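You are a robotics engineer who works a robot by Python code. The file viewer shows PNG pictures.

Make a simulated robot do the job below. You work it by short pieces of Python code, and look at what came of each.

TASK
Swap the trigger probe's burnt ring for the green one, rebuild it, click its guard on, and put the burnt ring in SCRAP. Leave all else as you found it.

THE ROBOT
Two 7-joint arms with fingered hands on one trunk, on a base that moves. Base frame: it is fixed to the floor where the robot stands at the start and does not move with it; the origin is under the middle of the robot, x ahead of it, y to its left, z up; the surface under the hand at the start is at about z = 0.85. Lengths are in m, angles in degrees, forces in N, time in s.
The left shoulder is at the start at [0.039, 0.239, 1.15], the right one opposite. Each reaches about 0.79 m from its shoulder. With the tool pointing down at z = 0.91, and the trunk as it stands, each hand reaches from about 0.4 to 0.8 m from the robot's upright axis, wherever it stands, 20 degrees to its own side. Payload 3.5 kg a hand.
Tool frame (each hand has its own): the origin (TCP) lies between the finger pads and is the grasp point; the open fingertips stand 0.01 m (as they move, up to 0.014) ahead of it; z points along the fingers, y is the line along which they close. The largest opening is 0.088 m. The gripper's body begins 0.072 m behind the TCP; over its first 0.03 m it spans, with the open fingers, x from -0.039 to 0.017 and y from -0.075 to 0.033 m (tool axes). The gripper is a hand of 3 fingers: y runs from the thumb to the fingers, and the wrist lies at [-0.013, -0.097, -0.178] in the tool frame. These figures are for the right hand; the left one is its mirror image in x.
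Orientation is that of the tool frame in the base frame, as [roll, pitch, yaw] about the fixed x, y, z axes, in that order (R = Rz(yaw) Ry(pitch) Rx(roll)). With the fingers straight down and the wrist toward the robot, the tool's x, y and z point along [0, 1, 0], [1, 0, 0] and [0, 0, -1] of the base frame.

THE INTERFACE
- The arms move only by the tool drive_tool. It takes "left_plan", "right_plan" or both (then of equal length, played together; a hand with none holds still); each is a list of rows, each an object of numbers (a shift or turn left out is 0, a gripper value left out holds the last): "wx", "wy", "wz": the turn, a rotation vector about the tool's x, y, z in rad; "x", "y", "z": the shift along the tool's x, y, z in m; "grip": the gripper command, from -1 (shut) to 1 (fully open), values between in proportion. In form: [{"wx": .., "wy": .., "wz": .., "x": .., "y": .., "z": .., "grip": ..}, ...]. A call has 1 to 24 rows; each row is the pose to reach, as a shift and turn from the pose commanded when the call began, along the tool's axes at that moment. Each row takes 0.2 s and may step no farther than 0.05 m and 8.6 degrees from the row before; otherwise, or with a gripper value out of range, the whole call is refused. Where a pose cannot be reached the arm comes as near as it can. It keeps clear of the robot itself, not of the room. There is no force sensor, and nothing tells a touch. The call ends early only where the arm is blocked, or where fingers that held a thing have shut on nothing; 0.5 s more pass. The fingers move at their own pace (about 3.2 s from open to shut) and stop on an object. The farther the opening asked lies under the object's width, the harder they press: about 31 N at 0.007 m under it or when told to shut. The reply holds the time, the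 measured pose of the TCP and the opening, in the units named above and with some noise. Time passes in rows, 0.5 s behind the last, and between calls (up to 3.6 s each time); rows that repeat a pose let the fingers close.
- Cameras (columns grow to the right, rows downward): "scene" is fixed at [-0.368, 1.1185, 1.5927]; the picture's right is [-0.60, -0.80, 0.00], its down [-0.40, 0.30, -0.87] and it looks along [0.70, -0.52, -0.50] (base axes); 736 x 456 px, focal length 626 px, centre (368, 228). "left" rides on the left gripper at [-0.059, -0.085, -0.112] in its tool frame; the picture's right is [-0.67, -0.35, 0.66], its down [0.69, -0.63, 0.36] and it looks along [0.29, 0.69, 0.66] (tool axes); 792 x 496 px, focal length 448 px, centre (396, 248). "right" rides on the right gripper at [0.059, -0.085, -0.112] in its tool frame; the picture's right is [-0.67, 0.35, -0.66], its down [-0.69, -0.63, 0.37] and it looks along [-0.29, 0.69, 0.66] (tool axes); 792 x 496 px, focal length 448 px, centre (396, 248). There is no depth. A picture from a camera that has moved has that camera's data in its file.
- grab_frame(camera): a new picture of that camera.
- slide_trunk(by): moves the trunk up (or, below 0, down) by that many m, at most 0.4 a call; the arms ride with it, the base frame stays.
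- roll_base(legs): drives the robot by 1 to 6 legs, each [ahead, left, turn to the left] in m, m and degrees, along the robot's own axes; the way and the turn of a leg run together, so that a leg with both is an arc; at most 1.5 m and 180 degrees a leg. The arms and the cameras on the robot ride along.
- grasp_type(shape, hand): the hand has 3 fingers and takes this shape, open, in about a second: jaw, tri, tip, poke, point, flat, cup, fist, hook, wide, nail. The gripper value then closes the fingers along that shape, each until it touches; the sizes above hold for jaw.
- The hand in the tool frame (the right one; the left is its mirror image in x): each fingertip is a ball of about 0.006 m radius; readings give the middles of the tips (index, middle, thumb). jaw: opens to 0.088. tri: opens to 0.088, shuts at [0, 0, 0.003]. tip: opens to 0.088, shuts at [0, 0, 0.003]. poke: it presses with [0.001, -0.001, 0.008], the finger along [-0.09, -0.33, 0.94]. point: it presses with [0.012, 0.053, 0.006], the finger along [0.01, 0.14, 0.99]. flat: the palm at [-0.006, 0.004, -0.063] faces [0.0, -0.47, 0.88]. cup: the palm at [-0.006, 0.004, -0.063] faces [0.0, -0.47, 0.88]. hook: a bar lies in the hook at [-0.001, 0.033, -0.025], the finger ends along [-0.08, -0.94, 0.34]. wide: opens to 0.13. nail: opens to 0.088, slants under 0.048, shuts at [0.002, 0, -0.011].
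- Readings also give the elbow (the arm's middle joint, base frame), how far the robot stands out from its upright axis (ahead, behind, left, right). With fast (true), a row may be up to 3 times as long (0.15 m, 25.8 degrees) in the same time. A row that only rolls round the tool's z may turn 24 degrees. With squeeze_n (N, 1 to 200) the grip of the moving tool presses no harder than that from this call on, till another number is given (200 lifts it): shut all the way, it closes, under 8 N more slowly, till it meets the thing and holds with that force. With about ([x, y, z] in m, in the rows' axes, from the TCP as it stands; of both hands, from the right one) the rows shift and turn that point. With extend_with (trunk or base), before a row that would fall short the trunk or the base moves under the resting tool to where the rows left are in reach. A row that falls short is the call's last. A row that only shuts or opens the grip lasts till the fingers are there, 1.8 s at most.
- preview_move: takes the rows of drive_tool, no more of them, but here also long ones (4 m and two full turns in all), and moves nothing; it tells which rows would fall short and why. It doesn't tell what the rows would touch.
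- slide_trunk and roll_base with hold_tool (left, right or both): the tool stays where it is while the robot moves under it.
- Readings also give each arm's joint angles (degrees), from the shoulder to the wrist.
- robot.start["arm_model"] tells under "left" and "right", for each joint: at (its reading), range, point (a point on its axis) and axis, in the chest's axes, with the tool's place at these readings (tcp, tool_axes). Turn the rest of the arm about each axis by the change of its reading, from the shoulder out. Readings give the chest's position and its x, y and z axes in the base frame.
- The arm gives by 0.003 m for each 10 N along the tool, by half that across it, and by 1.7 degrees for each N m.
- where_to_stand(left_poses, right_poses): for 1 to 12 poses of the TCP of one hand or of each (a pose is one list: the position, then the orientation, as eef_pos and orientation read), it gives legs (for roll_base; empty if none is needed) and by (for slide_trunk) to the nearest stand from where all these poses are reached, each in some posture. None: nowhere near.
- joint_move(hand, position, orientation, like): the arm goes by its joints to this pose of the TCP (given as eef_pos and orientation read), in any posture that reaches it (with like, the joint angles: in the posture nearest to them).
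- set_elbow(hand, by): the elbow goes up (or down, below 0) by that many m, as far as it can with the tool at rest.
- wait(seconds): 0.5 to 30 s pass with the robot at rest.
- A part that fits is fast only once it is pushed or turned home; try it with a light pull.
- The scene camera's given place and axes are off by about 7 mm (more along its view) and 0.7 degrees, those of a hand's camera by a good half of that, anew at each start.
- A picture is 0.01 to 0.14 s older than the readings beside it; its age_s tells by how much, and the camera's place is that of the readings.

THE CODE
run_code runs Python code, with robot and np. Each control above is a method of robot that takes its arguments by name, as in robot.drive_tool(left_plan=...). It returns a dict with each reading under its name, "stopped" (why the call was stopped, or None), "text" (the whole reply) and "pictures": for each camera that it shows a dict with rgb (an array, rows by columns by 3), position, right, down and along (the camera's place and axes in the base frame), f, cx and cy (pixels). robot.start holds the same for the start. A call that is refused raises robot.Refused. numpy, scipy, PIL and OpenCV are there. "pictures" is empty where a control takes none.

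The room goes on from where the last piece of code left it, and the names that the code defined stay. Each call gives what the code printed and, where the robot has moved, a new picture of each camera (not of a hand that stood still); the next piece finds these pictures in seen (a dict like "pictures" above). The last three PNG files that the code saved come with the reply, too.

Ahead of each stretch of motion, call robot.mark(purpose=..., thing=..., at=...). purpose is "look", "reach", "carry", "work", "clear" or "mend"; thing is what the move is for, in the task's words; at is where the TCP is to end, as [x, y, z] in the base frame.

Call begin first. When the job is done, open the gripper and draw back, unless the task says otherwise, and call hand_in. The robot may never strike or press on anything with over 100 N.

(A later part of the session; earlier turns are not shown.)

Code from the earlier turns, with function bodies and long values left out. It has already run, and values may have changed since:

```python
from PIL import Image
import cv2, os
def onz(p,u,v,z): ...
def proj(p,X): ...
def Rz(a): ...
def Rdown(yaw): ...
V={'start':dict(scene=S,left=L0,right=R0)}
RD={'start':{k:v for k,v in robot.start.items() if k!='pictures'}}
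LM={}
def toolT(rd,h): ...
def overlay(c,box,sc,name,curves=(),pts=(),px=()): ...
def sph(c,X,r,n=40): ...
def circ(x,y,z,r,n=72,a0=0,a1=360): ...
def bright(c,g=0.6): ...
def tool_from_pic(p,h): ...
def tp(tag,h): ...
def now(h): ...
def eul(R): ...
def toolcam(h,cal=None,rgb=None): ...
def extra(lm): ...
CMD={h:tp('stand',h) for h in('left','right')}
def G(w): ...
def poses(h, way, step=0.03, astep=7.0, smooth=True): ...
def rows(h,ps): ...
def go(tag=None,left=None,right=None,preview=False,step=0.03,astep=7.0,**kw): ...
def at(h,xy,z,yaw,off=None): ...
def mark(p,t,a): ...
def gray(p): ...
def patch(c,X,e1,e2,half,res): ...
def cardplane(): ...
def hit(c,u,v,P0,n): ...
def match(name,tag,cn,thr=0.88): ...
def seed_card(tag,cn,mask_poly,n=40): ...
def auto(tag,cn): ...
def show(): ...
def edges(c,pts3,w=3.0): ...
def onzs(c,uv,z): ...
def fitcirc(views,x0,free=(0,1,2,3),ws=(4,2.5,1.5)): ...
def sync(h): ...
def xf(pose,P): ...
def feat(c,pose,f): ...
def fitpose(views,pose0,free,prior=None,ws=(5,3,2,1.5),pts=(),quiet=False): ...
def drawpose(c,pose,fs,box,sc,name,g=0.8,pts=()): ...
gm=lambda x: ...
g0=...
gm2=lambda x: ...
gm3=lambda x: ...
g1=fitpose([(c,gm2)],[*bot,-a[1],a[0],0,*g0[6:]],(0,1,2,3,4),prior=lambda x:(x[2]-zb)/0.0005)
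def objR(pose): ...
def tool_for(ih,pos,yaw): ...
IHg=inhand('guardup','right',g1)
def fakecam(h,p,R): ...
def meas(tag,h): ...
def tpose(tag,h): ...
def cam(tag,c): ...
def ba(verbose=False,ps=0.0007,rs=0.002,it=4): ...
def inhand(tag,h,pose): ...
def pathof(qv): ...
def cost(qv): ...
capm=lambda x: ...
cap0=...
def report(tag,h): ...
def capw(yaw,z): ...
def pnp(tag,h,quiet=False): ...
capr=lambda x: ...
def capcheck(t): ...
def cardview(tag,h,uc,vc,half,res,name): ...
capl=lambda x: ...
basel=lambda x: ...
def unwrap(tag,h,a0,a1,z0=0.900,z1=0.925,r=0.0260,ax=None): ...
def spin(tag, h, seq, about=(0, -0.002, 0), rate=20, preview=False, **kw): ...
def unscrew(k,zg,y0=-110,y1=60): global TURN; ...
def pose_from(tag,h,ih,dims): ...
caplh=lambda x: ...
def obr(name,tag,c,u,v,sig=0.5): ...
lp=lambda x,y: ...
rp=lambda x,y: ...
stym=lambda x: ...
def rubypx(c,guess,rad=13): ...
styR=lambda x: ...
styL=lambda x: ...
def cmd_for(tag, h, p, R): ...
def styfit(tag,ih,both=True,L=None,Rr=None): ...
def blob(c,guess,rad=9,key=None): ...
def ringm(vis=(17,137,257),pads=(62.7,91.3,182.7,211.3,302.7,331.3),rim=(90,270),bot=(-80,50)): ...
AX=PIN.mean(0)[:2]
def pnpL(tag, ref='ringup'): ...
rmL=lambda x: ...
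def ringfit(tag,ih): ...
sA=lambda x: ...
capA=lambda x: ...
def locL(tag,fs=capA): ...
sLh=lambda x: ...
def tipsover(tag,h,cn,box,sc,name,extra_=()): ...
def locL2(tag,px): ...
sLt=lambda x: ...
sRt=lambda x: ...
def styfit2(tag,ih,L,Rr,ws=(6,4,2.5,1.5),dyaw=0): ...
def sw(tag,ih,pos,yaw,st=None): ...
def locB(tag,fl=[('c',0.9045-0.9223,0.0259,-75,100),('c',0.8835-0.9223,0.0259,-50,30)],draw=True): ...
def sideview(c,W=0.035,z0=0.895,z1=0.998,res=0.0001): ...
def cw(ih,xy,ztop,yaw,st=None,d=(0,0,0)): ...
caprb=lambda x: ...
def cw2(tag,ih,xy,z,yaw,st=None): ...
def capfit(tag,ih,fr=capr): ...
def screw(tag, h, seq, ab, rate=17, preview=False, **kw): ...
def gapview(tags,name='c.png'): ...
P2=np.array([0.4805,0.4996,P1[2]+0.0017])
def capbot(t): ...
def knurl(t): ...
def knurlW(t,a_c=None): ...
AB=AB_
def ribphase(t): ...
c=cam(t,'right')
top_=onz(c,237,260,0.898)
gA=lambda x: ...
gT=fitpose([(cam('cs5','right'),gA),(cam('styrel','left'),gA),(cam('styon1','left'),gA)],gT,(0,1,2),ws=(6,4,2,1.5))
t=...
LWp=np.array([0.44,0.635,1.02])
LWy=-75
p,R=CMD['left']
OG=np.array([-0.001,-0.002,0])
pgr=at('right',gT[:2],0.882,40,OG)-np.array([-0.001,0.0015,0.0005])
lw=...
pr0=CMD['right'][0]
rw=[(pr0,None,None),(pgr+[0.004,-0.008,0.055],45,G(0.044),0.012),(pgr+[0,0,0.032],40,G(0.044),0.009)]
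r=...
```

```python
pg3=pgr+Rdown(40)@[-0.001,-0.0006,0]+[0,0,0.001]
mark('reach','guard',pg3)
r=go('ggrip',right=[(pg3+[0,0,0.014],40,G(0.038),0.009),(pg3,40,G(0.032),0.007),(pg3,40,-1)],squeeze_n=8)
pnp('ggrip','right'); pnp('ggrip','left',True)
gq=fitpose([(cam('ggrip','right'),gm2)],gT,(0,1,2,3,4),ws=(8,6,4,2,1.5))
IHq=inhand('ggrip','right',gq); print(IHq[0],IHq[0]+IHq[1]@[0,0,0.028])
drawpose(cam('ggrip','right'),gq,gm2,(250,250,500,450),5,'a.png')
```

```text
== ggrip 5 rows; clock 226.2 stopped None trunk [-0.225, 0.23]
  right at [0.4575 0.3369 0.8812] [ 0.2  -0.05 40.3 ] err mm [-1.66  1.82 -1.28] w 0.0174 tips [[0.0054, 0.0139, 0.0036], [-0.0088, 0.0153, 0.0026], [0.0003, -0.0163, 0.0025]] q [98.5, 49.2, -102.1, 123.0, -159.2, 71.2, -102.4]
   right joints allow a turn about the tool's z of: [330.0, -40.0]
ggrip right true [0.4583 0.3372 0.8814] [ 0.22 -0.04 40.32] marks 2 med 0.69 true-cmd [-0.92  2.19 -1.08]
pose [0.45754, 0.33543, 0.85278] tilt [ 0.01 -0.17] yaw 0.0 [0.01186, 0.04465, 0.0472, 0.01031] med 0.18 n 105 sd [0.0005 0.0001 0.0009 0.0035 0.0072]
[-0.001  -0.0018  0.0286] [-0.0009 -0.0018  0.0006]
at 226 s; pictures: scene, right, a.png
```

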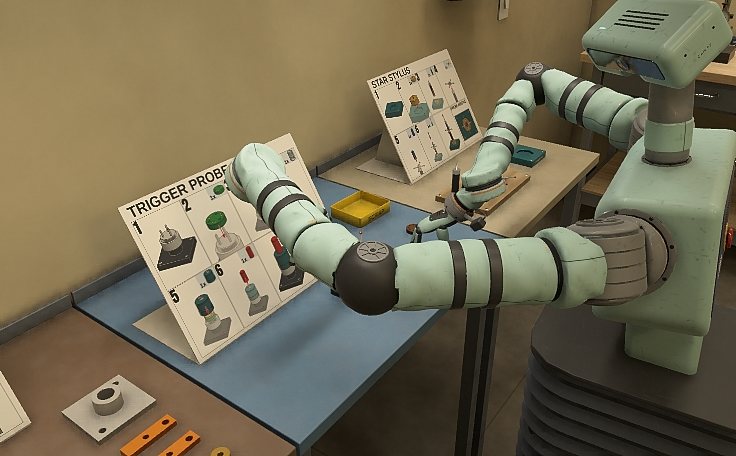

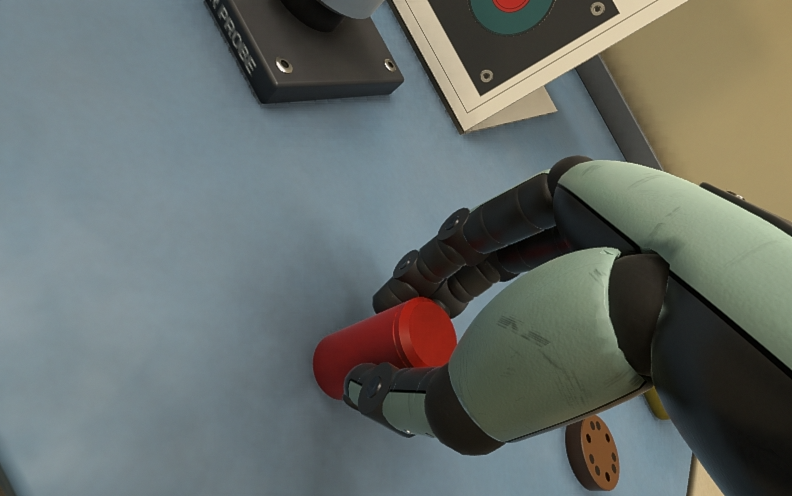

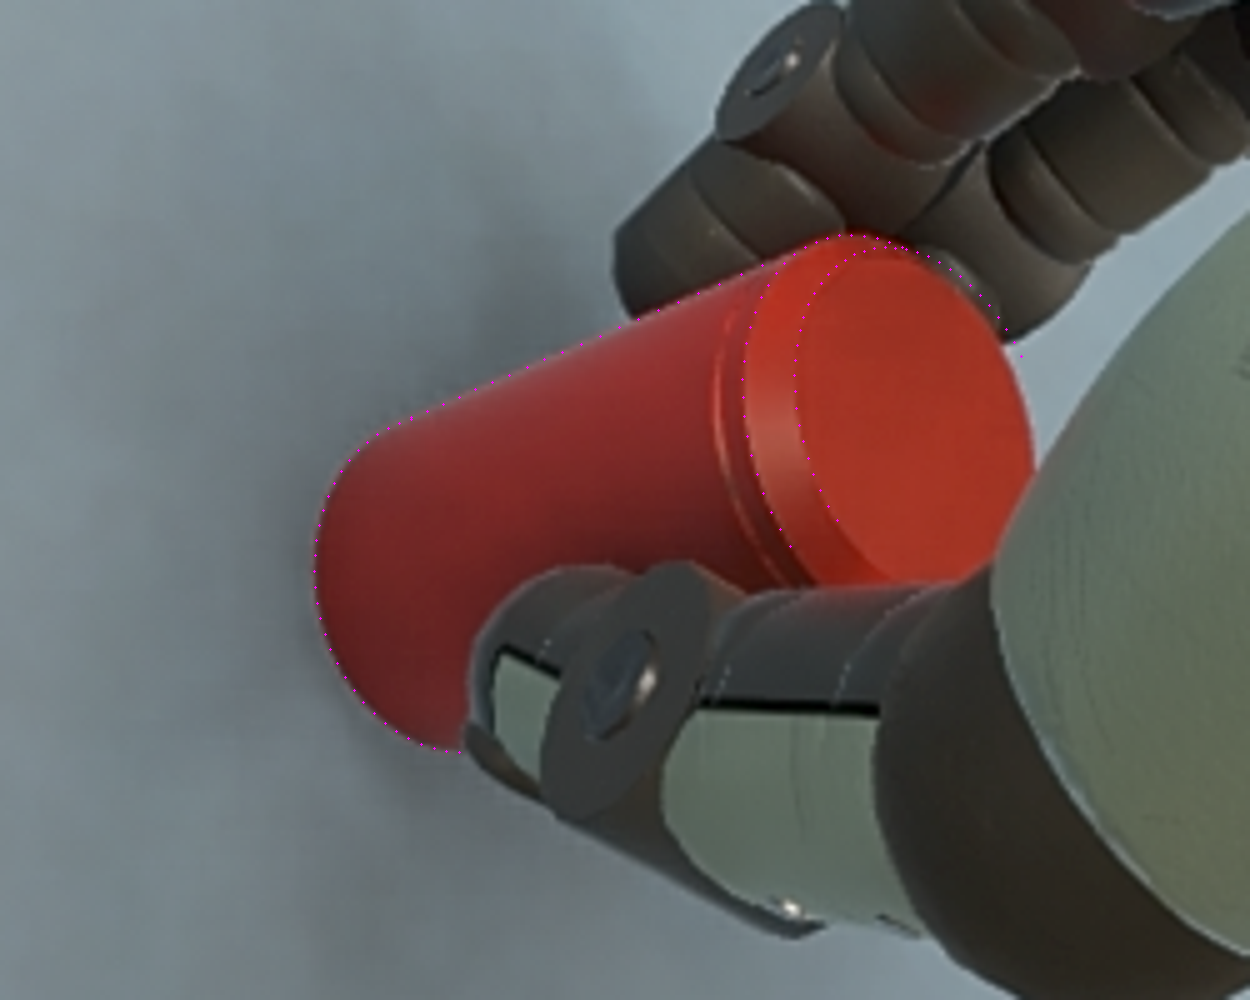

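```python
p,R=CMD['right']; pe_=at('right',AX,1.029,40,[-0.001,-0.0018,0])-np.array([-0.001,0.001,0.0005])
way=[(p+[0,0,0.016],None,None,0.008),(p+[0.004,0.03,0.085],None,None),(np.array([0.474,0.44,1.028]),None,None),(pe_+[-0.003,-0.02,0.007],None,None,0.02),(pe_,40,None,0.012)]
go(right=way,step=0.025,preview=True)
mark('carry','guard',pe_-[0,0,0.047])
r=go('gover',right=way,step=0.025)
pnp('gover','right'); pnp('gover','left',True)
gq=fitpose([(cam('gover','right'),gm2)],pose_from('gover','right',IHq,g0),(0,1,2,3,4),ws=(8,6,4,2,1.5))
IHq2=inhand('gover','right',gq); print(IHq2[0])
drawpose(cam('gover','right'),gq,gm2,(200,250,500,450),4,'a.png',pts=[LM['ruby']])
overlay(cam('gover','left'),(250,70,500,280),5,'b.png',[feat(cam('gover','left'),gq,f) for f in gm(gq)]+[feat(cam('gover','left'),cap0,f) for f in capA(cap0)],[LM['ruby']])
```

```text
15 rows every row is in reach
right fingertips at the last pose, as now bent (base frame): [[0.488, 0.516, 1.025], [0.498, 0.506, 1.025], [0.468, 0.492, 1.025]]
== gover 15 rows; clock 230.2 stopped None trunk [-0.225, 0.23]
  right at [0.4822 0.502  1.0274] [ 0.1   0.03 40.23] err mm [-0.41  0.77 -1.07] w 0.0176 tips [[0.0047, 0.0125, 0.0041], [-0.0088, 0.0153, 0.0026], [0.0005, -0.017, 0.0022]] q [115.8, 29.1, -91.1, 87.2, -125.4, 72.4, -126.5]
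   right joints allow a turn about the tool's z of: [60.0, -30.0]
gover right true [0.4819 0.5019 1.0275] [ 0.15  0.01 40.25] marks 24 med 0.07 true-cmd [-0.67  0.68 -1.05]
pose [0.48109, 0.49893, 0.99983] tilt [-1.5  -1.41] yaw -0.07 [0.01186, 0.04465, 0.0472, 0.01031] med 0.15 n 102 sd [0.0006 0.0001 0.001  0.0036 0.0077]
[-0.0018 -0.0026  0.0276]
at 230 s; pictures: scene, right, a.png, b.png
```

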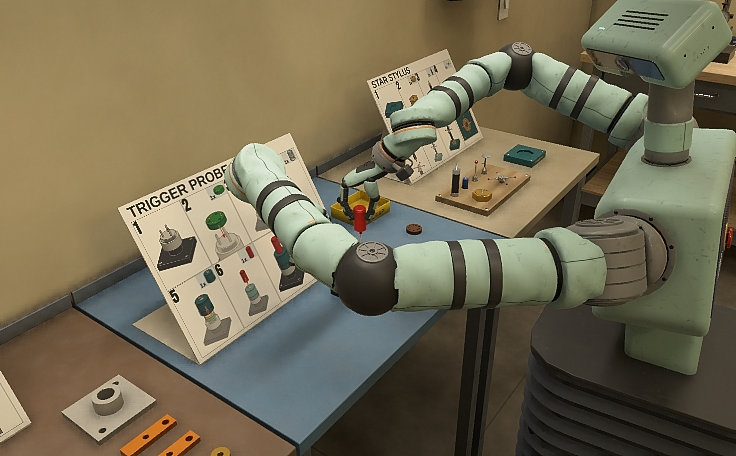

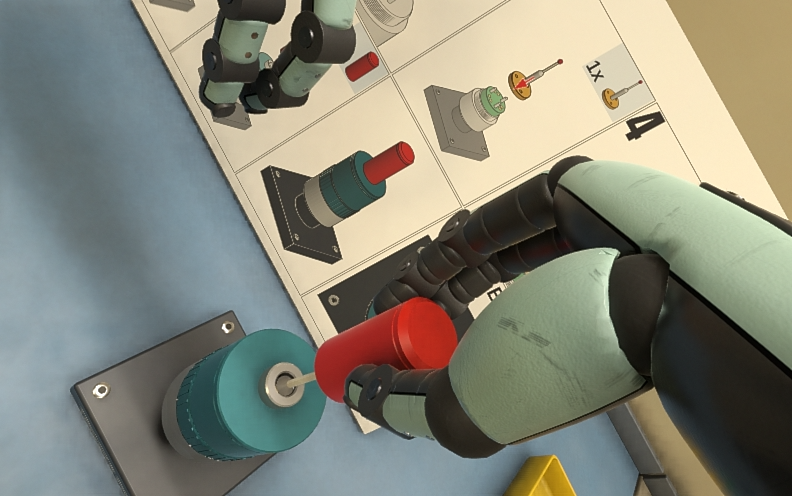

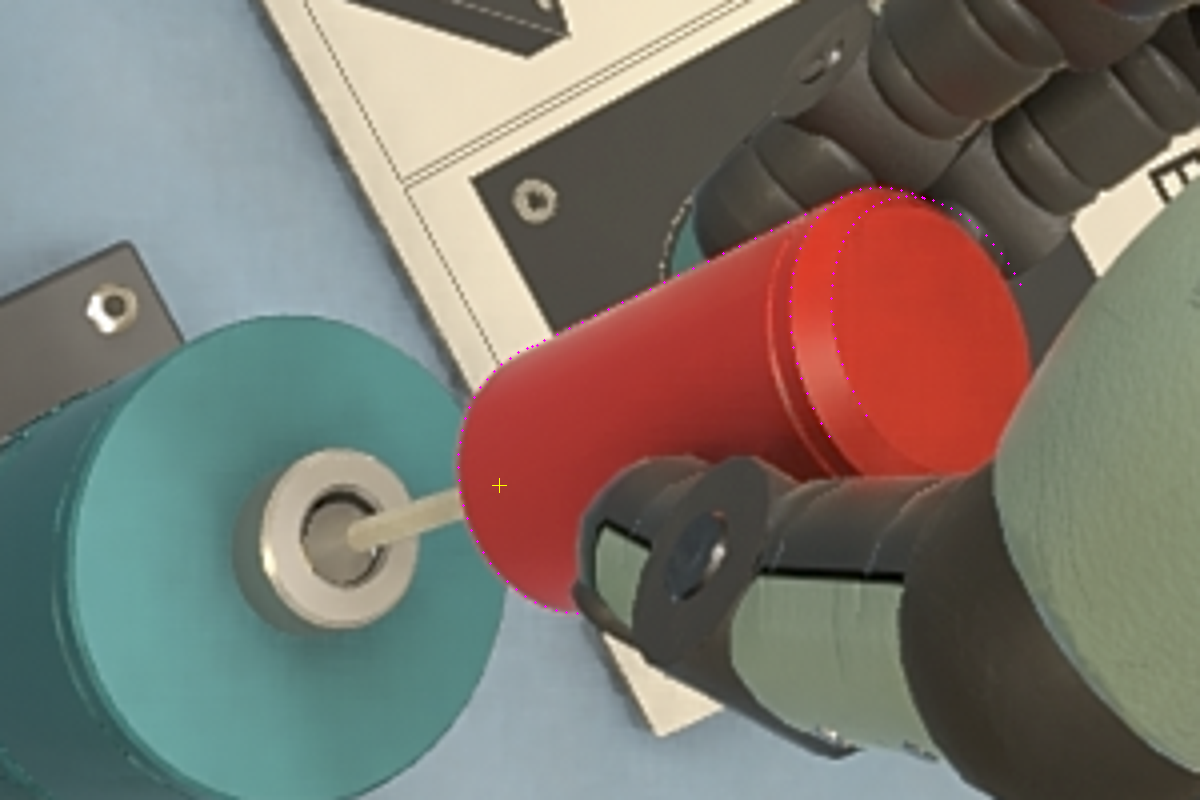

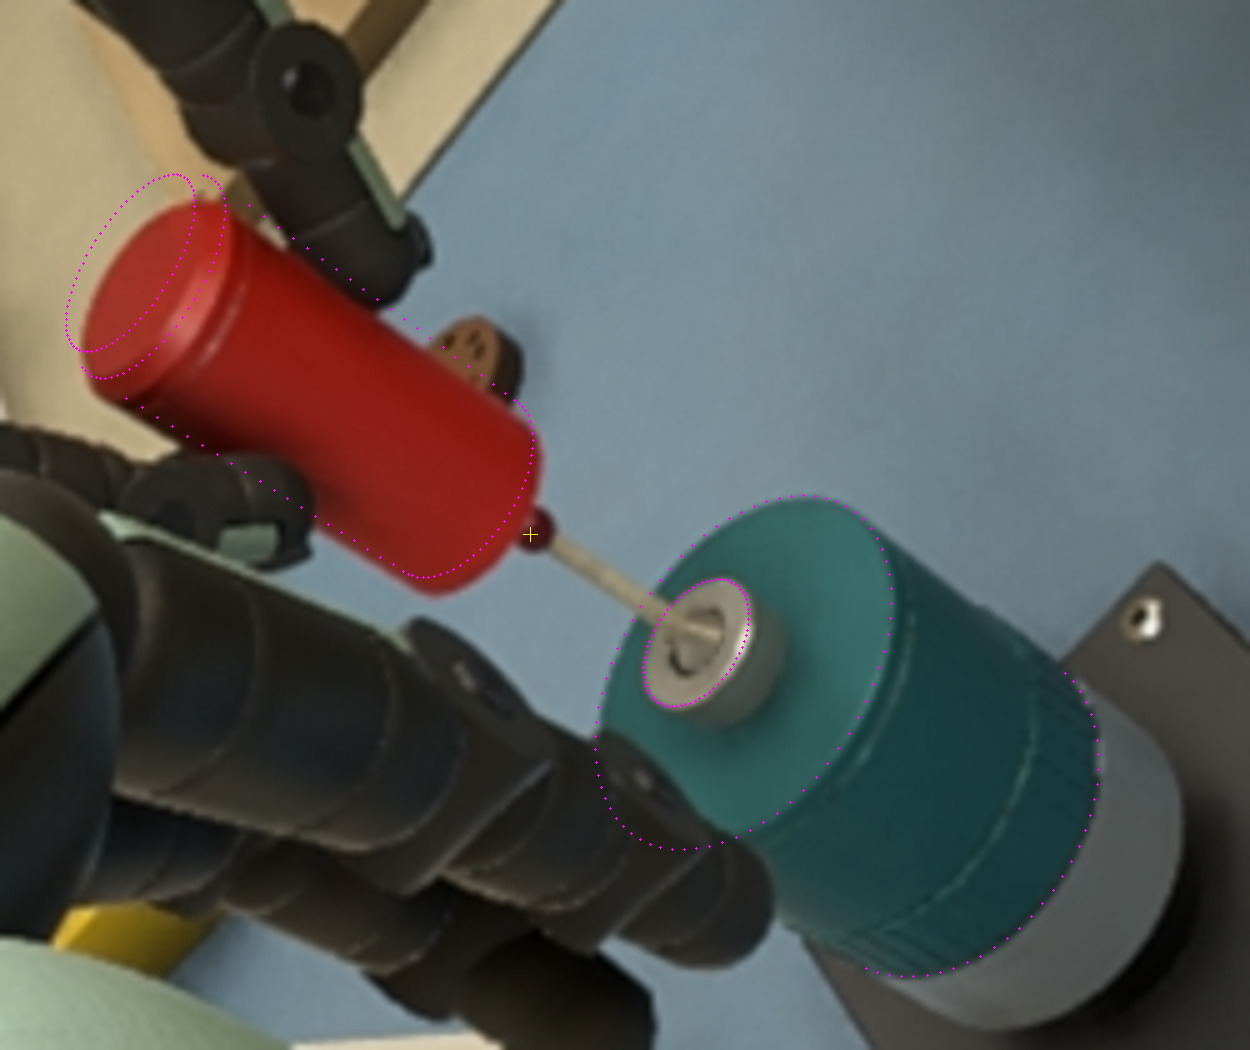

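```python
capLL=[('c',0,0.02547,-50,150),('c',0.00794,0.00902,-120,120),('c',-0.04663,0.02568,-70,80)]
capRR=[('c',0,0.02547,-130,130),('c',0.00794,0.00902,-150,150)]
gmL=lambda x:[('c',0,x[6],-85,85),('s',0.002,0.04,x[6],1),('s',0.002,0.014,x[6],-1),('c',x[7],x[6],-100,100),('c',x[8],x[9],-180,180)]
gmR=lambda x:[('c',0,x[6],-90,70),('s',0.002,0.04,x[6],-1),('c',x[7],x[6],-120,20),('c',x[8],x[9],-220,20)]
t='gover'
capH=fitpose([(cam(t,'right'),capRR),(cam(t,'left'),capLL)],cap0,(0,1,2),ws=(3,2,1.5))
x=gq.copy(); x[0]+=0.002; x[2]-=0.002; x[4]=0
gq=fitpose([(cam(t,'right'),gmR),(cam(t,'left'),gmL)],x,(0,1,2,3,4,6,7,8,9),ws=(5,3,2,1.5))
gD=gq.copy(); IHq2=inhand(t,'right',gq); print(IHq2[0])
def gdraw(t,gq):
    c=cam(t,'right'); overlay(c,(180,250,480,470),4,'a.png',[feat(c,gq,f) for f in gmR(gq)]+[feat(c,capH,f) for f in capRR])
    c=cam(t,'left'); overlay(c,(250,70,500,280),5,'b.png',[feat(c,gq,f) for f in gmL(gq)]+[feat(c,capH,f) for f in capLL])
gdraw(t,gq)
```

```text
pose [0.48052, 0.5003, 0.95118] tilt [0. 0.] yaw 0.0 [0.02547, 0.00794, 0.00902, -0.04663, 0.02568, 0.02546, -0.06781, 0.02589, 0.00496] med 0.18 n 207 sd [0.0001 0.0001 0.0001]
pose [0.48252, 0.49902, 0.99721] tilt [-1.9  -0.77] yaw -0.07 [0.01182, 0.04506, 0.04721, 0.00986] med 0.28 n 298 sd [0.0001 0.0001 0.0002 0.0029 0.0035 0.0001 0.0002 0.0002 0.0001]
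[-0.0027 -0.0014  0.0302]
at 230 s; pictures: a.png, b.png
```

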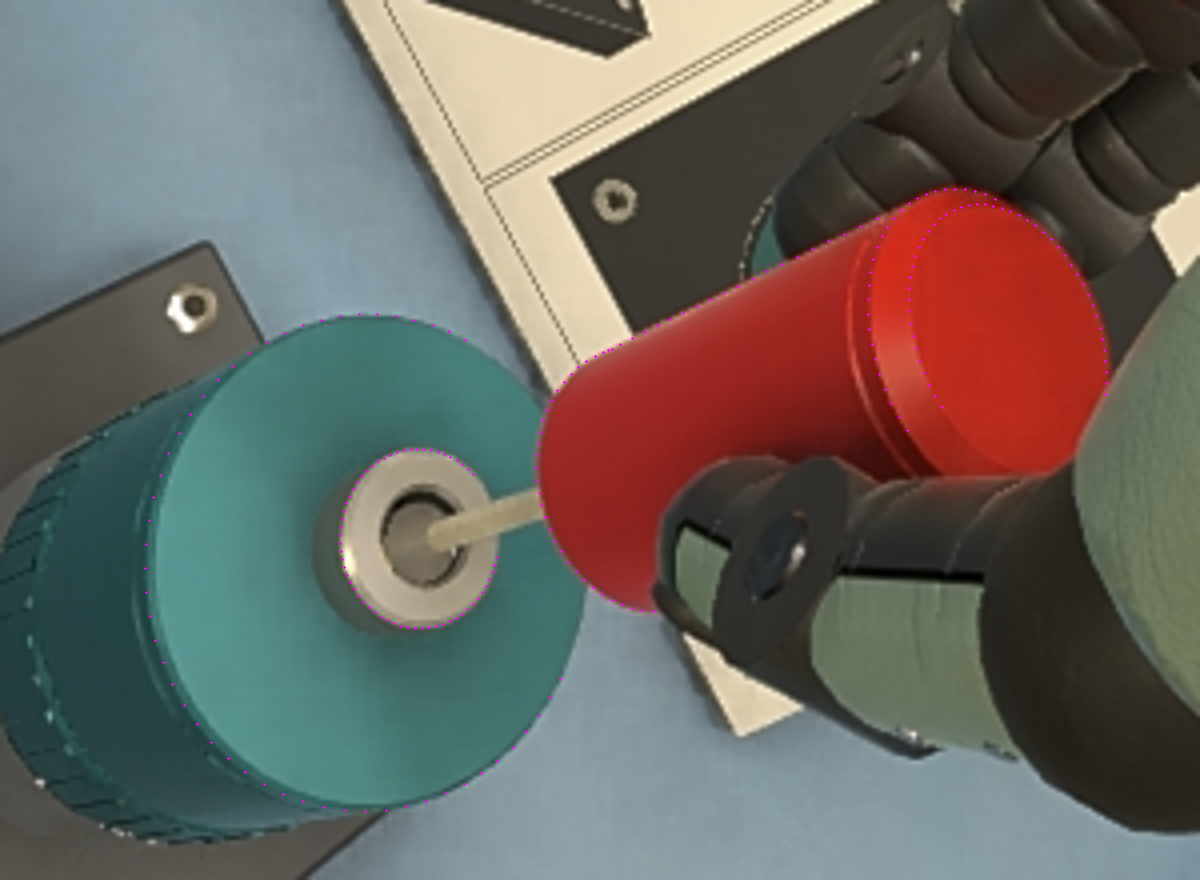

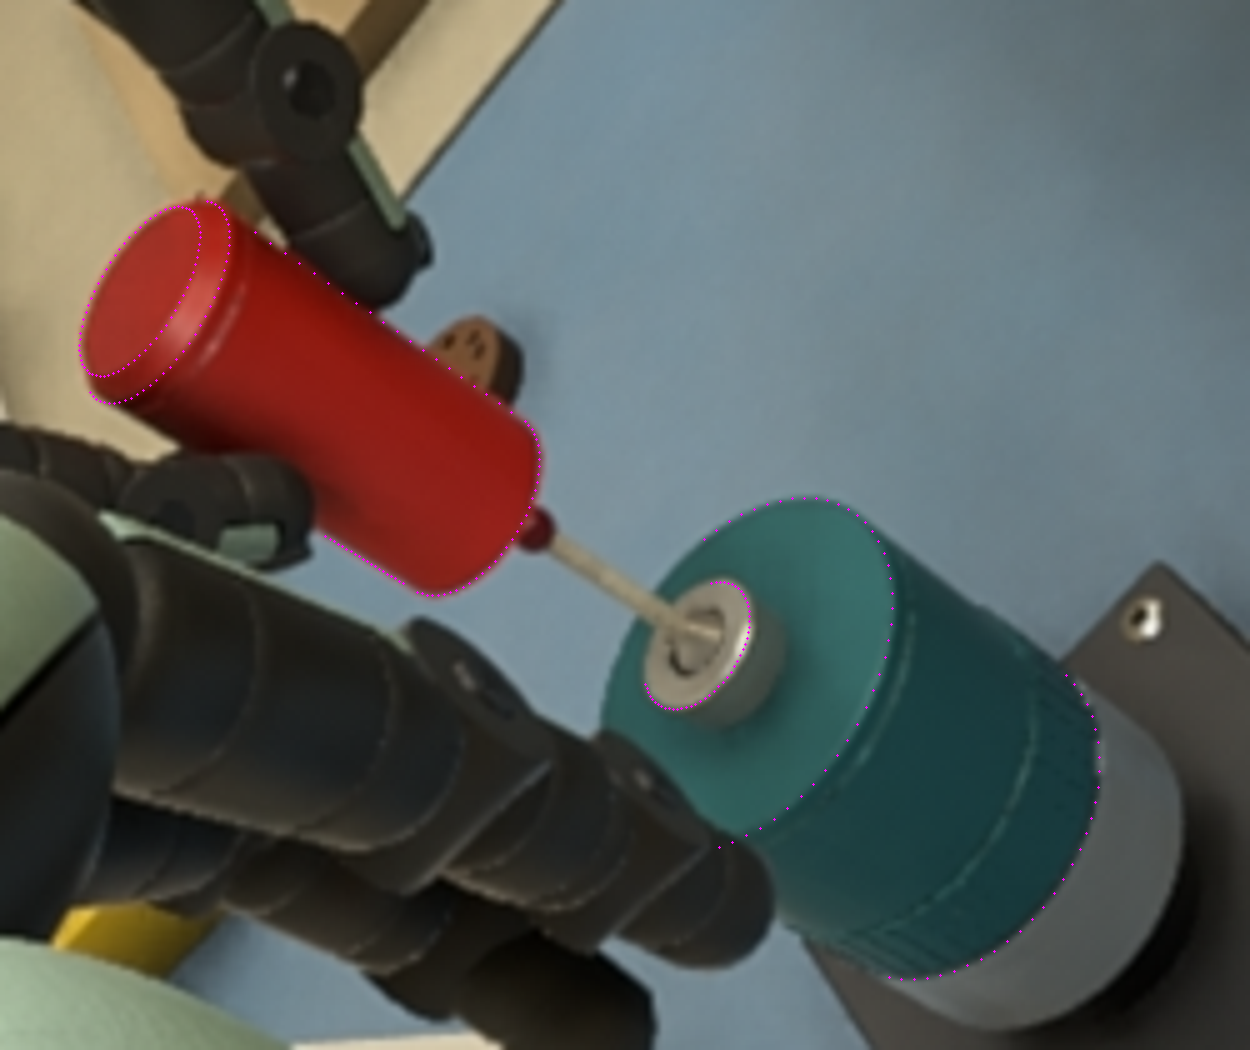

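```python
def gw(tag,ih,xy,z,st=None):
    p,R=cmd_for(tag,'right',*cw(ih,xy,z,40.25)[:2]); return (p,R,None) if st is None else (p,R,None,st)
def gfit(t,ih,ws=(5,3,2,1.5),x0=None):
    pnp(t,'right'); pnp(t,'left',True)
    x=fitpose([(cam(t,'right'),gmR),(cam(t,'left'),gmL)],pose_from(t,'right',ih,gD) if x0 is None else x0,(0,1,2,3,4),ws=ws)
    ih2=inhand(t,'right',x); print('in hand',ih2[0],'off mm',np.round((x[:3]-capH[:3])*1000,2),'top',xf(x,[0,0,x[8]])[0]); gdraw(t,x); return x,ih2
T_=capH[:2]
way=[gw('gover',IHq2,T_,0.992,0.004),gw('gover',IHq2,T_,0.968,0.008),gw('gover',IHq2,T_,0.9625,0.003)]
r=go('gnear',right=way)
gq3,IHq3=gfit('gnear',IHq2)
```

```text
== gnear 7 rows; clock 232.1 stopped None trunk [-0.225, 0.23]
  right at [0.4789 0.5031 0.9938] [ 2.11 -0.43 40.21] err mm [-2.1   1.52 -0.04] w 0.0176 tips [[0.0047, 0.0125, 0.0041], [-0.0088, 0.0153, 0.0026], [0.0005, -0.017, 0.0022]] q [112.0, 28.7, -92.0, 89.0, -129.6, 69.1, -121.1]
   right joints allow a turn about the tool's z of: [70.0, -30.0]
gnear right true [0.479  0.5024 0.9944] [ 2.1  -0.49 40.27] marks 24 med 0.07 true-cmd [-2.01  0.83  0.51]
pose [0.47902, 0.50056, 0.96404] tilt [0.17 0.28] yaw -0.04 [0.01182, 0.04506, 0.04721, 0.00986] med 0.26 n 298 sd [0.0001 0.0001 0.0001 0.0025 0.0025]
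in hand [-0.0025 -0.0014  0.0303] off mm [-1.51  0.26 12.86] top [0.4792 0.5004 1.0112]
at 232 s; pictures: scene, right, a.png, b.png
```

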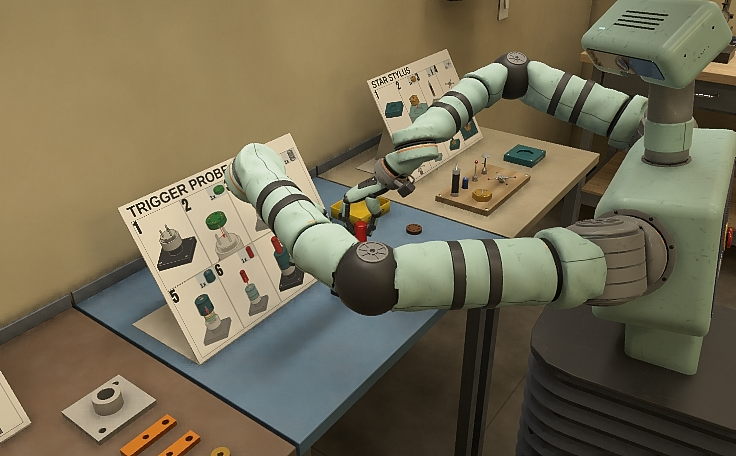

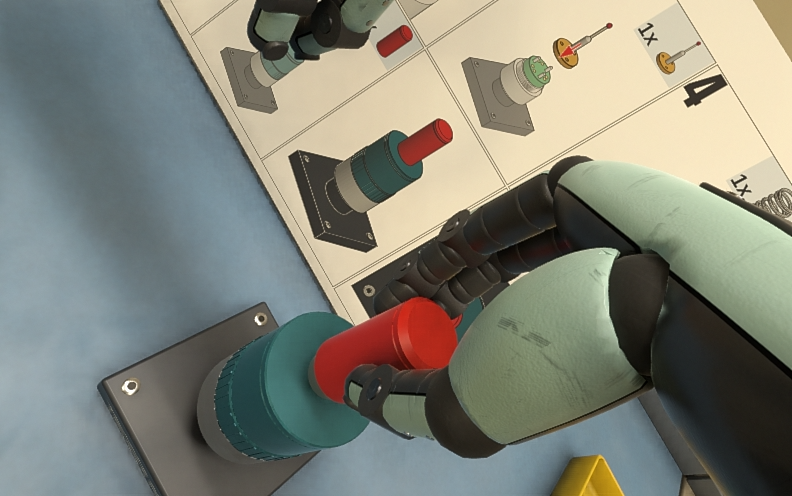

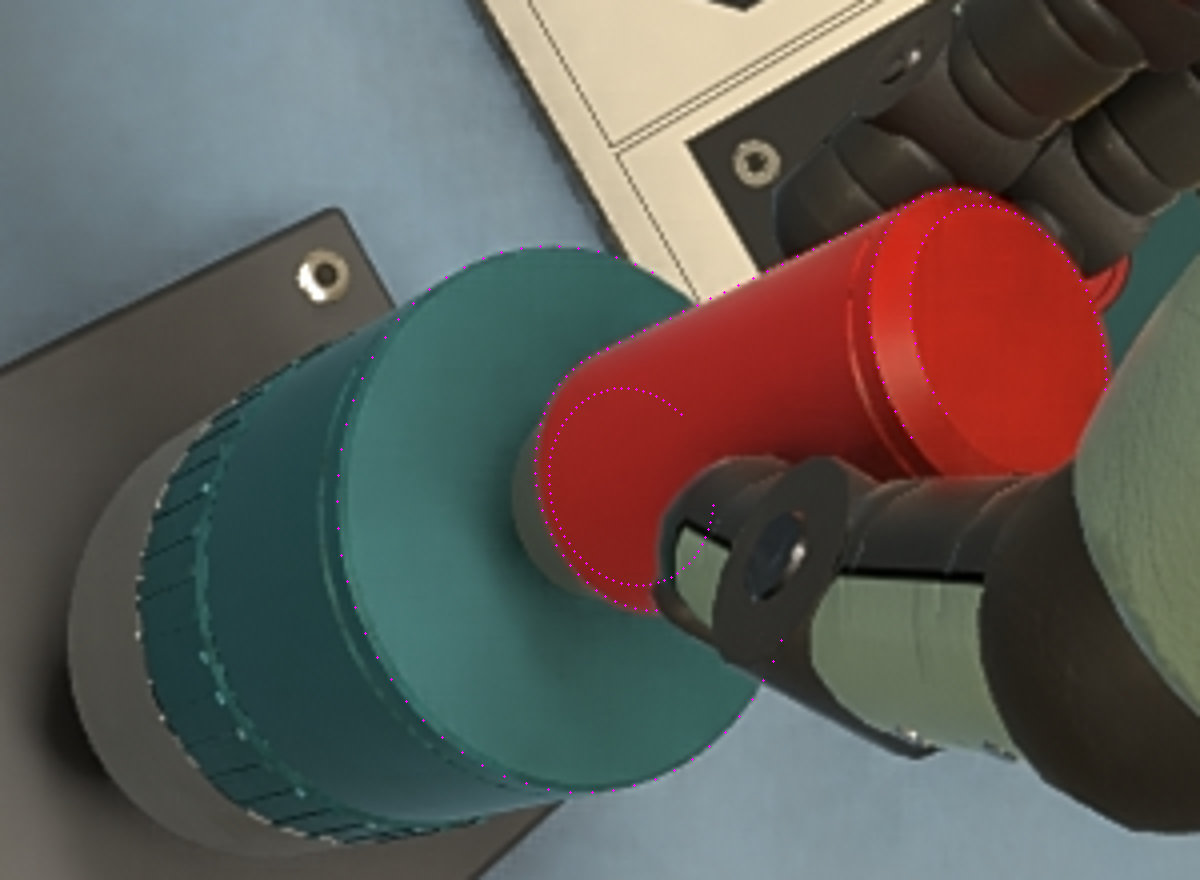

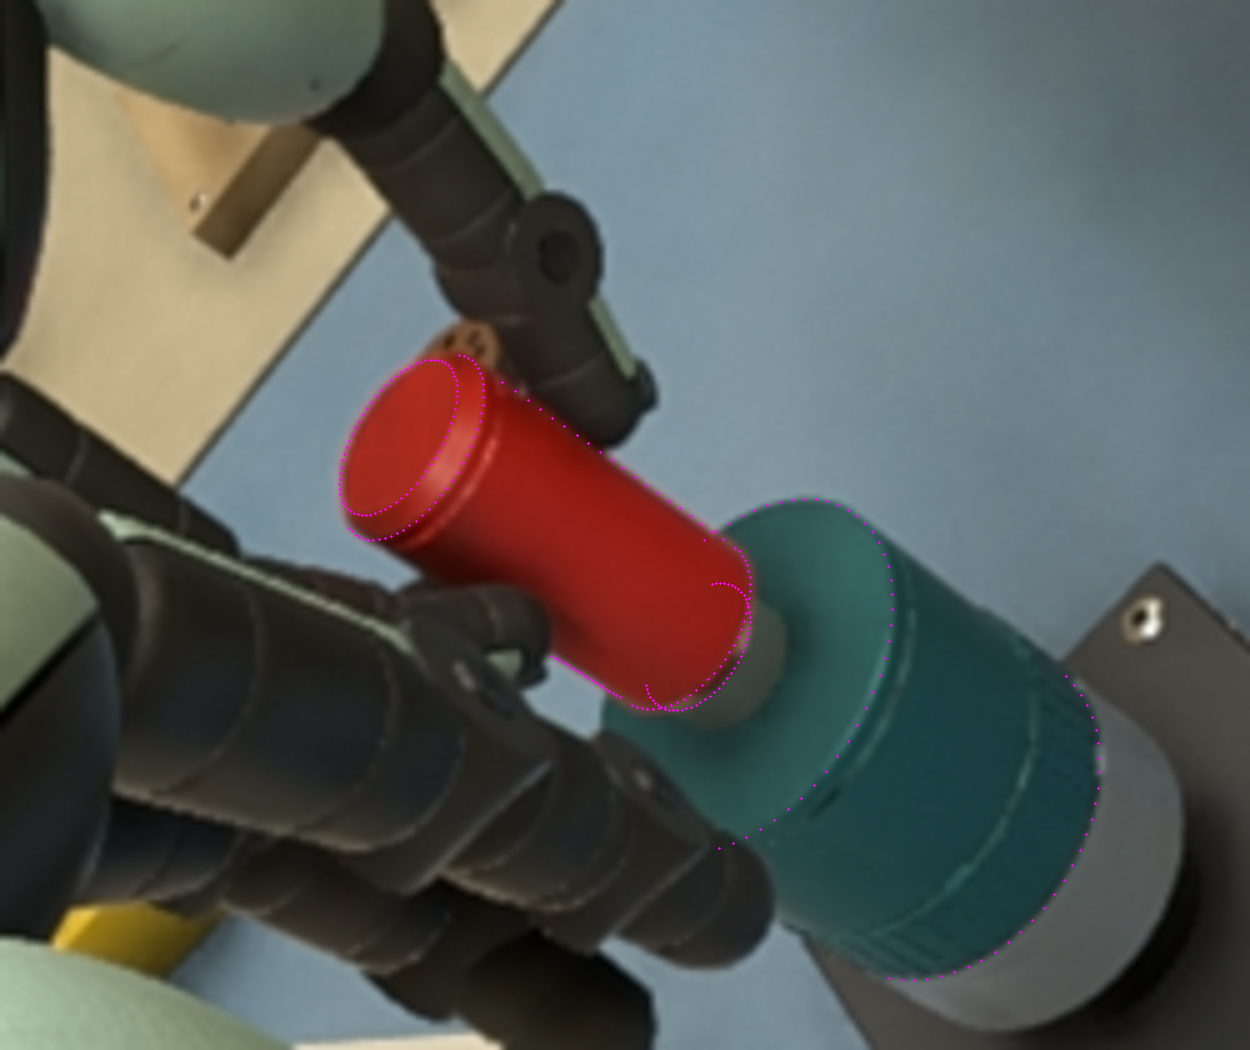

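```python
p,R=CMD['right']
r=go('gnear2',right=[(p+[0.0014,-0.0003,-0.0038],None,None,0.0014)])
gq4,IHq4=gfit('gnear2',IHq3)
```

```text
== gnear2 3 rows; clock 232.9 stopped None trunk [-0.225, 0.23]
  right at [0.48   0.5019 0.9898] [ 2.12 -0.45 40.27] err mm [-2.44  0.62 -0.26] w 0.0176 tips [[0.0047, 0.0125, 0.0041], [-0.0088, 0.0153, 0.0026], [0.0005, -0.017, 0.0022]] q [111.5, 28.6, -92.3, 89.0, -130.1, 68.7, -120.6]
   right joints allow a turn about the tool's z of: [70.0, -30.0]
gnear2 right true [0.4804 0.5018 0.9896] [ 2.14 -0.46 40.27] marks 23 med 0.08 true-cmd [-2.02  0.54 -0.51]
pose [0.48031, 0.50013, 0.95918] tilt [0.52 0.5 ] yaw -0.04 [0.01182, 0.04506, 0.04721, 0.00986] med 0.27 n 298 sd [0.0001 0.0001 0.0001 0.0026 0.0026]
in hand [-0.0024 -0.0013  0.0303] off mm [-0.21 -0.17  8.  ] top [0.4807 0.4997 1.0064]
at 233 s; pictures: scene, right, a.png, b.png
```

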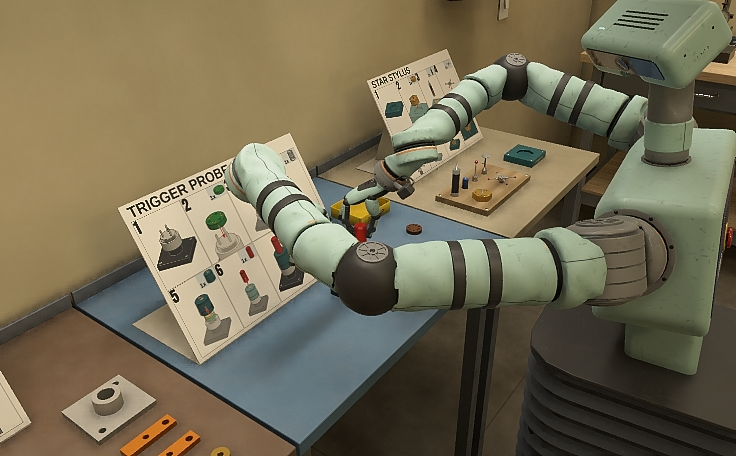

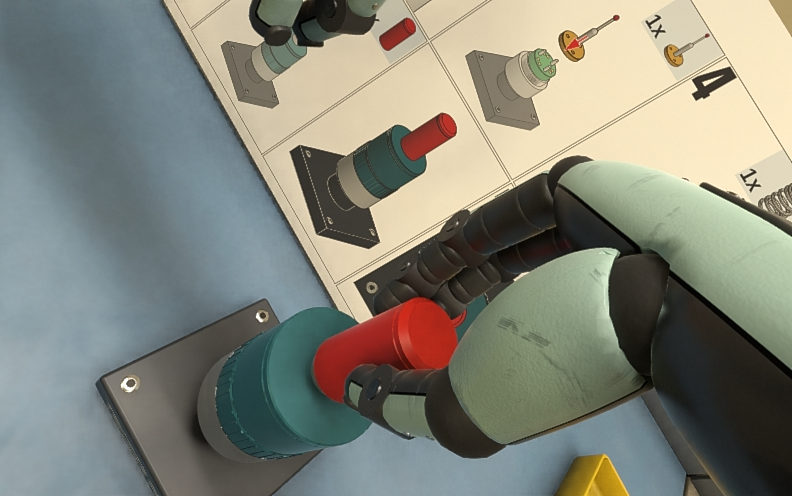

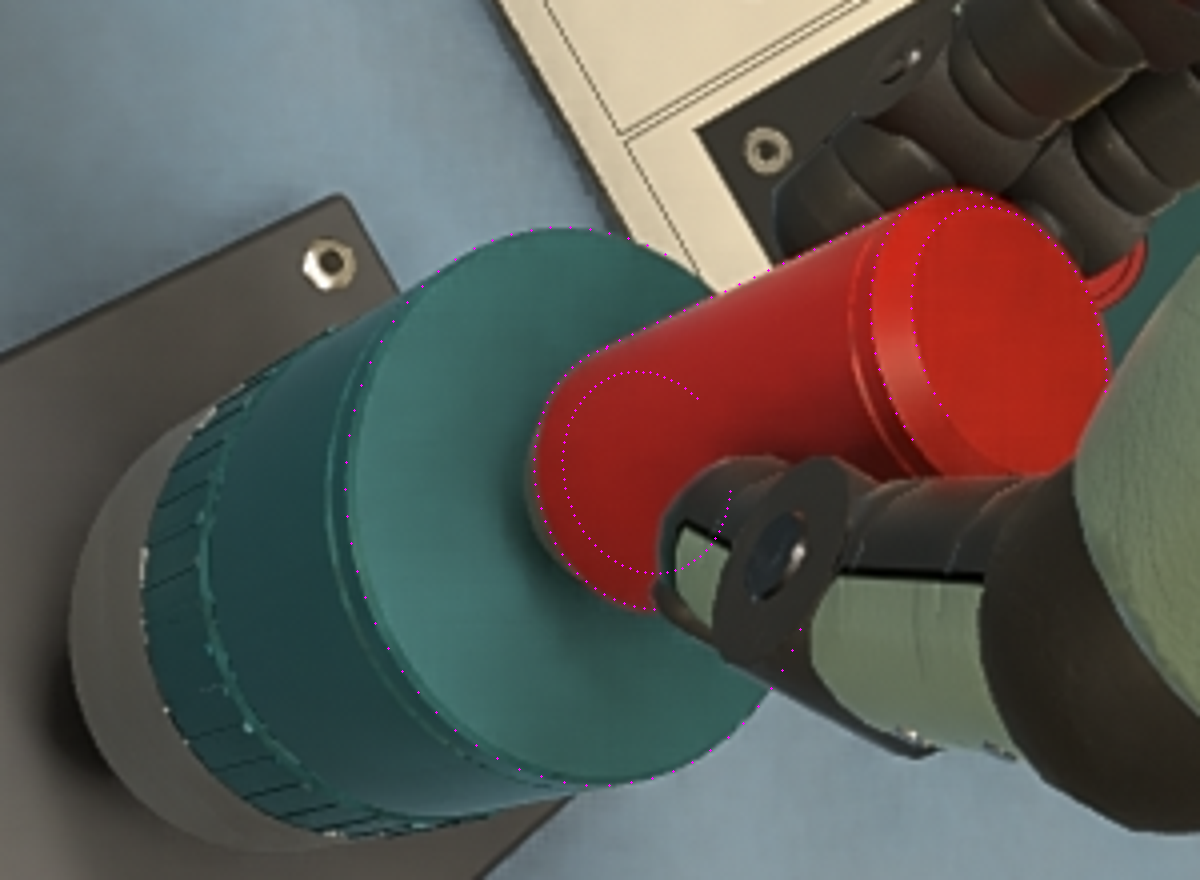

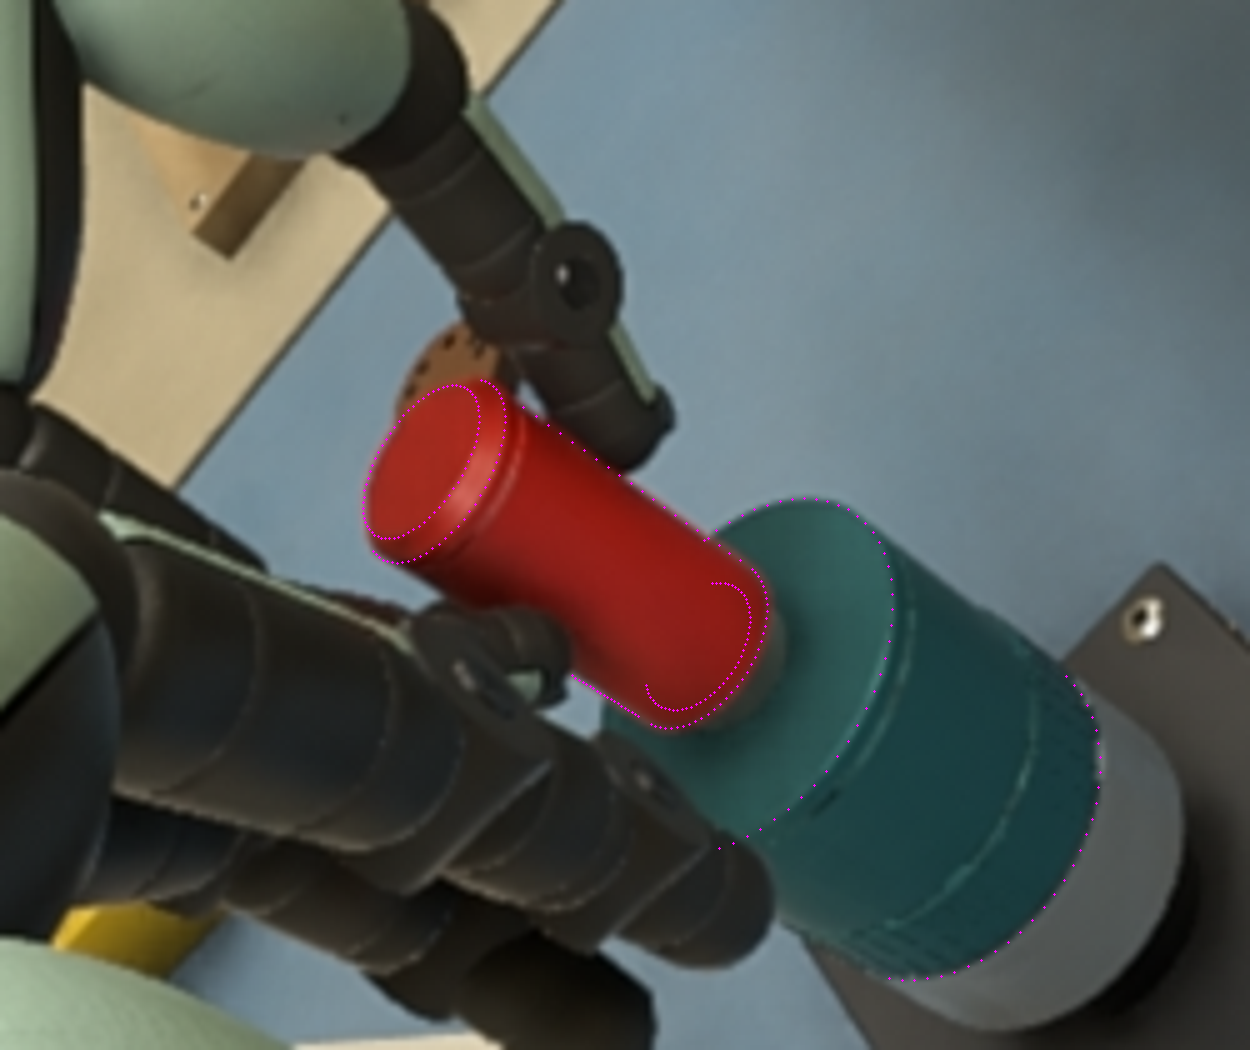

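```python
p,R=CMD['right']
mark('work','guard',p+[0,0,-0.011])
r=go('gon1',right=[(p+[0.0001,0,-0.0065],None,None,0.0013)])
gq5,IHq5=gfit('gon1',IHq4)
```

```text
== gon1 6 rows; clock 234.6 stopped None trunk [-0.225, 0.23]
  right at [0.4801 0.5008 0.9834] [ 2.06 -0.54 40.33] err mm [-2.41 -0.4  -0.14] w 0.0176 tips [[0.0047, 0.0125, 0.0041], [-0.0088, 0.0153, 0.0026], [0.0005, -0.017, 0.0022]] q [111.1, 28.6, -92.6, 89.3, -130.8, 68.3, -120.0]
   right joints allow a turn about the tool's z of: [70.0, -30.0]
gon1 right true [0.4806 0.5009 0.9843] [ 2.12 -0.55 40.3 ] marks 21 med 0.1 true-cmd [-1.87 -0.34  0.75]
pose [0.48006, 0.5002, 0.95433] tilt [2.33 1.22] yaw -0.01 [0.01182, 0.04506, 0.04721, 0.00986] med 0.21 n 296 sd [0.0001 0.0001 0.0001 0.0026 0.0025]
in hand [-0.0013 -0.0012  0.03  ] off mm [-0.47 -0.09  3.15] top [0.4811 0.4983 1.0015]
at 235 s; pictures: scene, right, a.png, b.png
```

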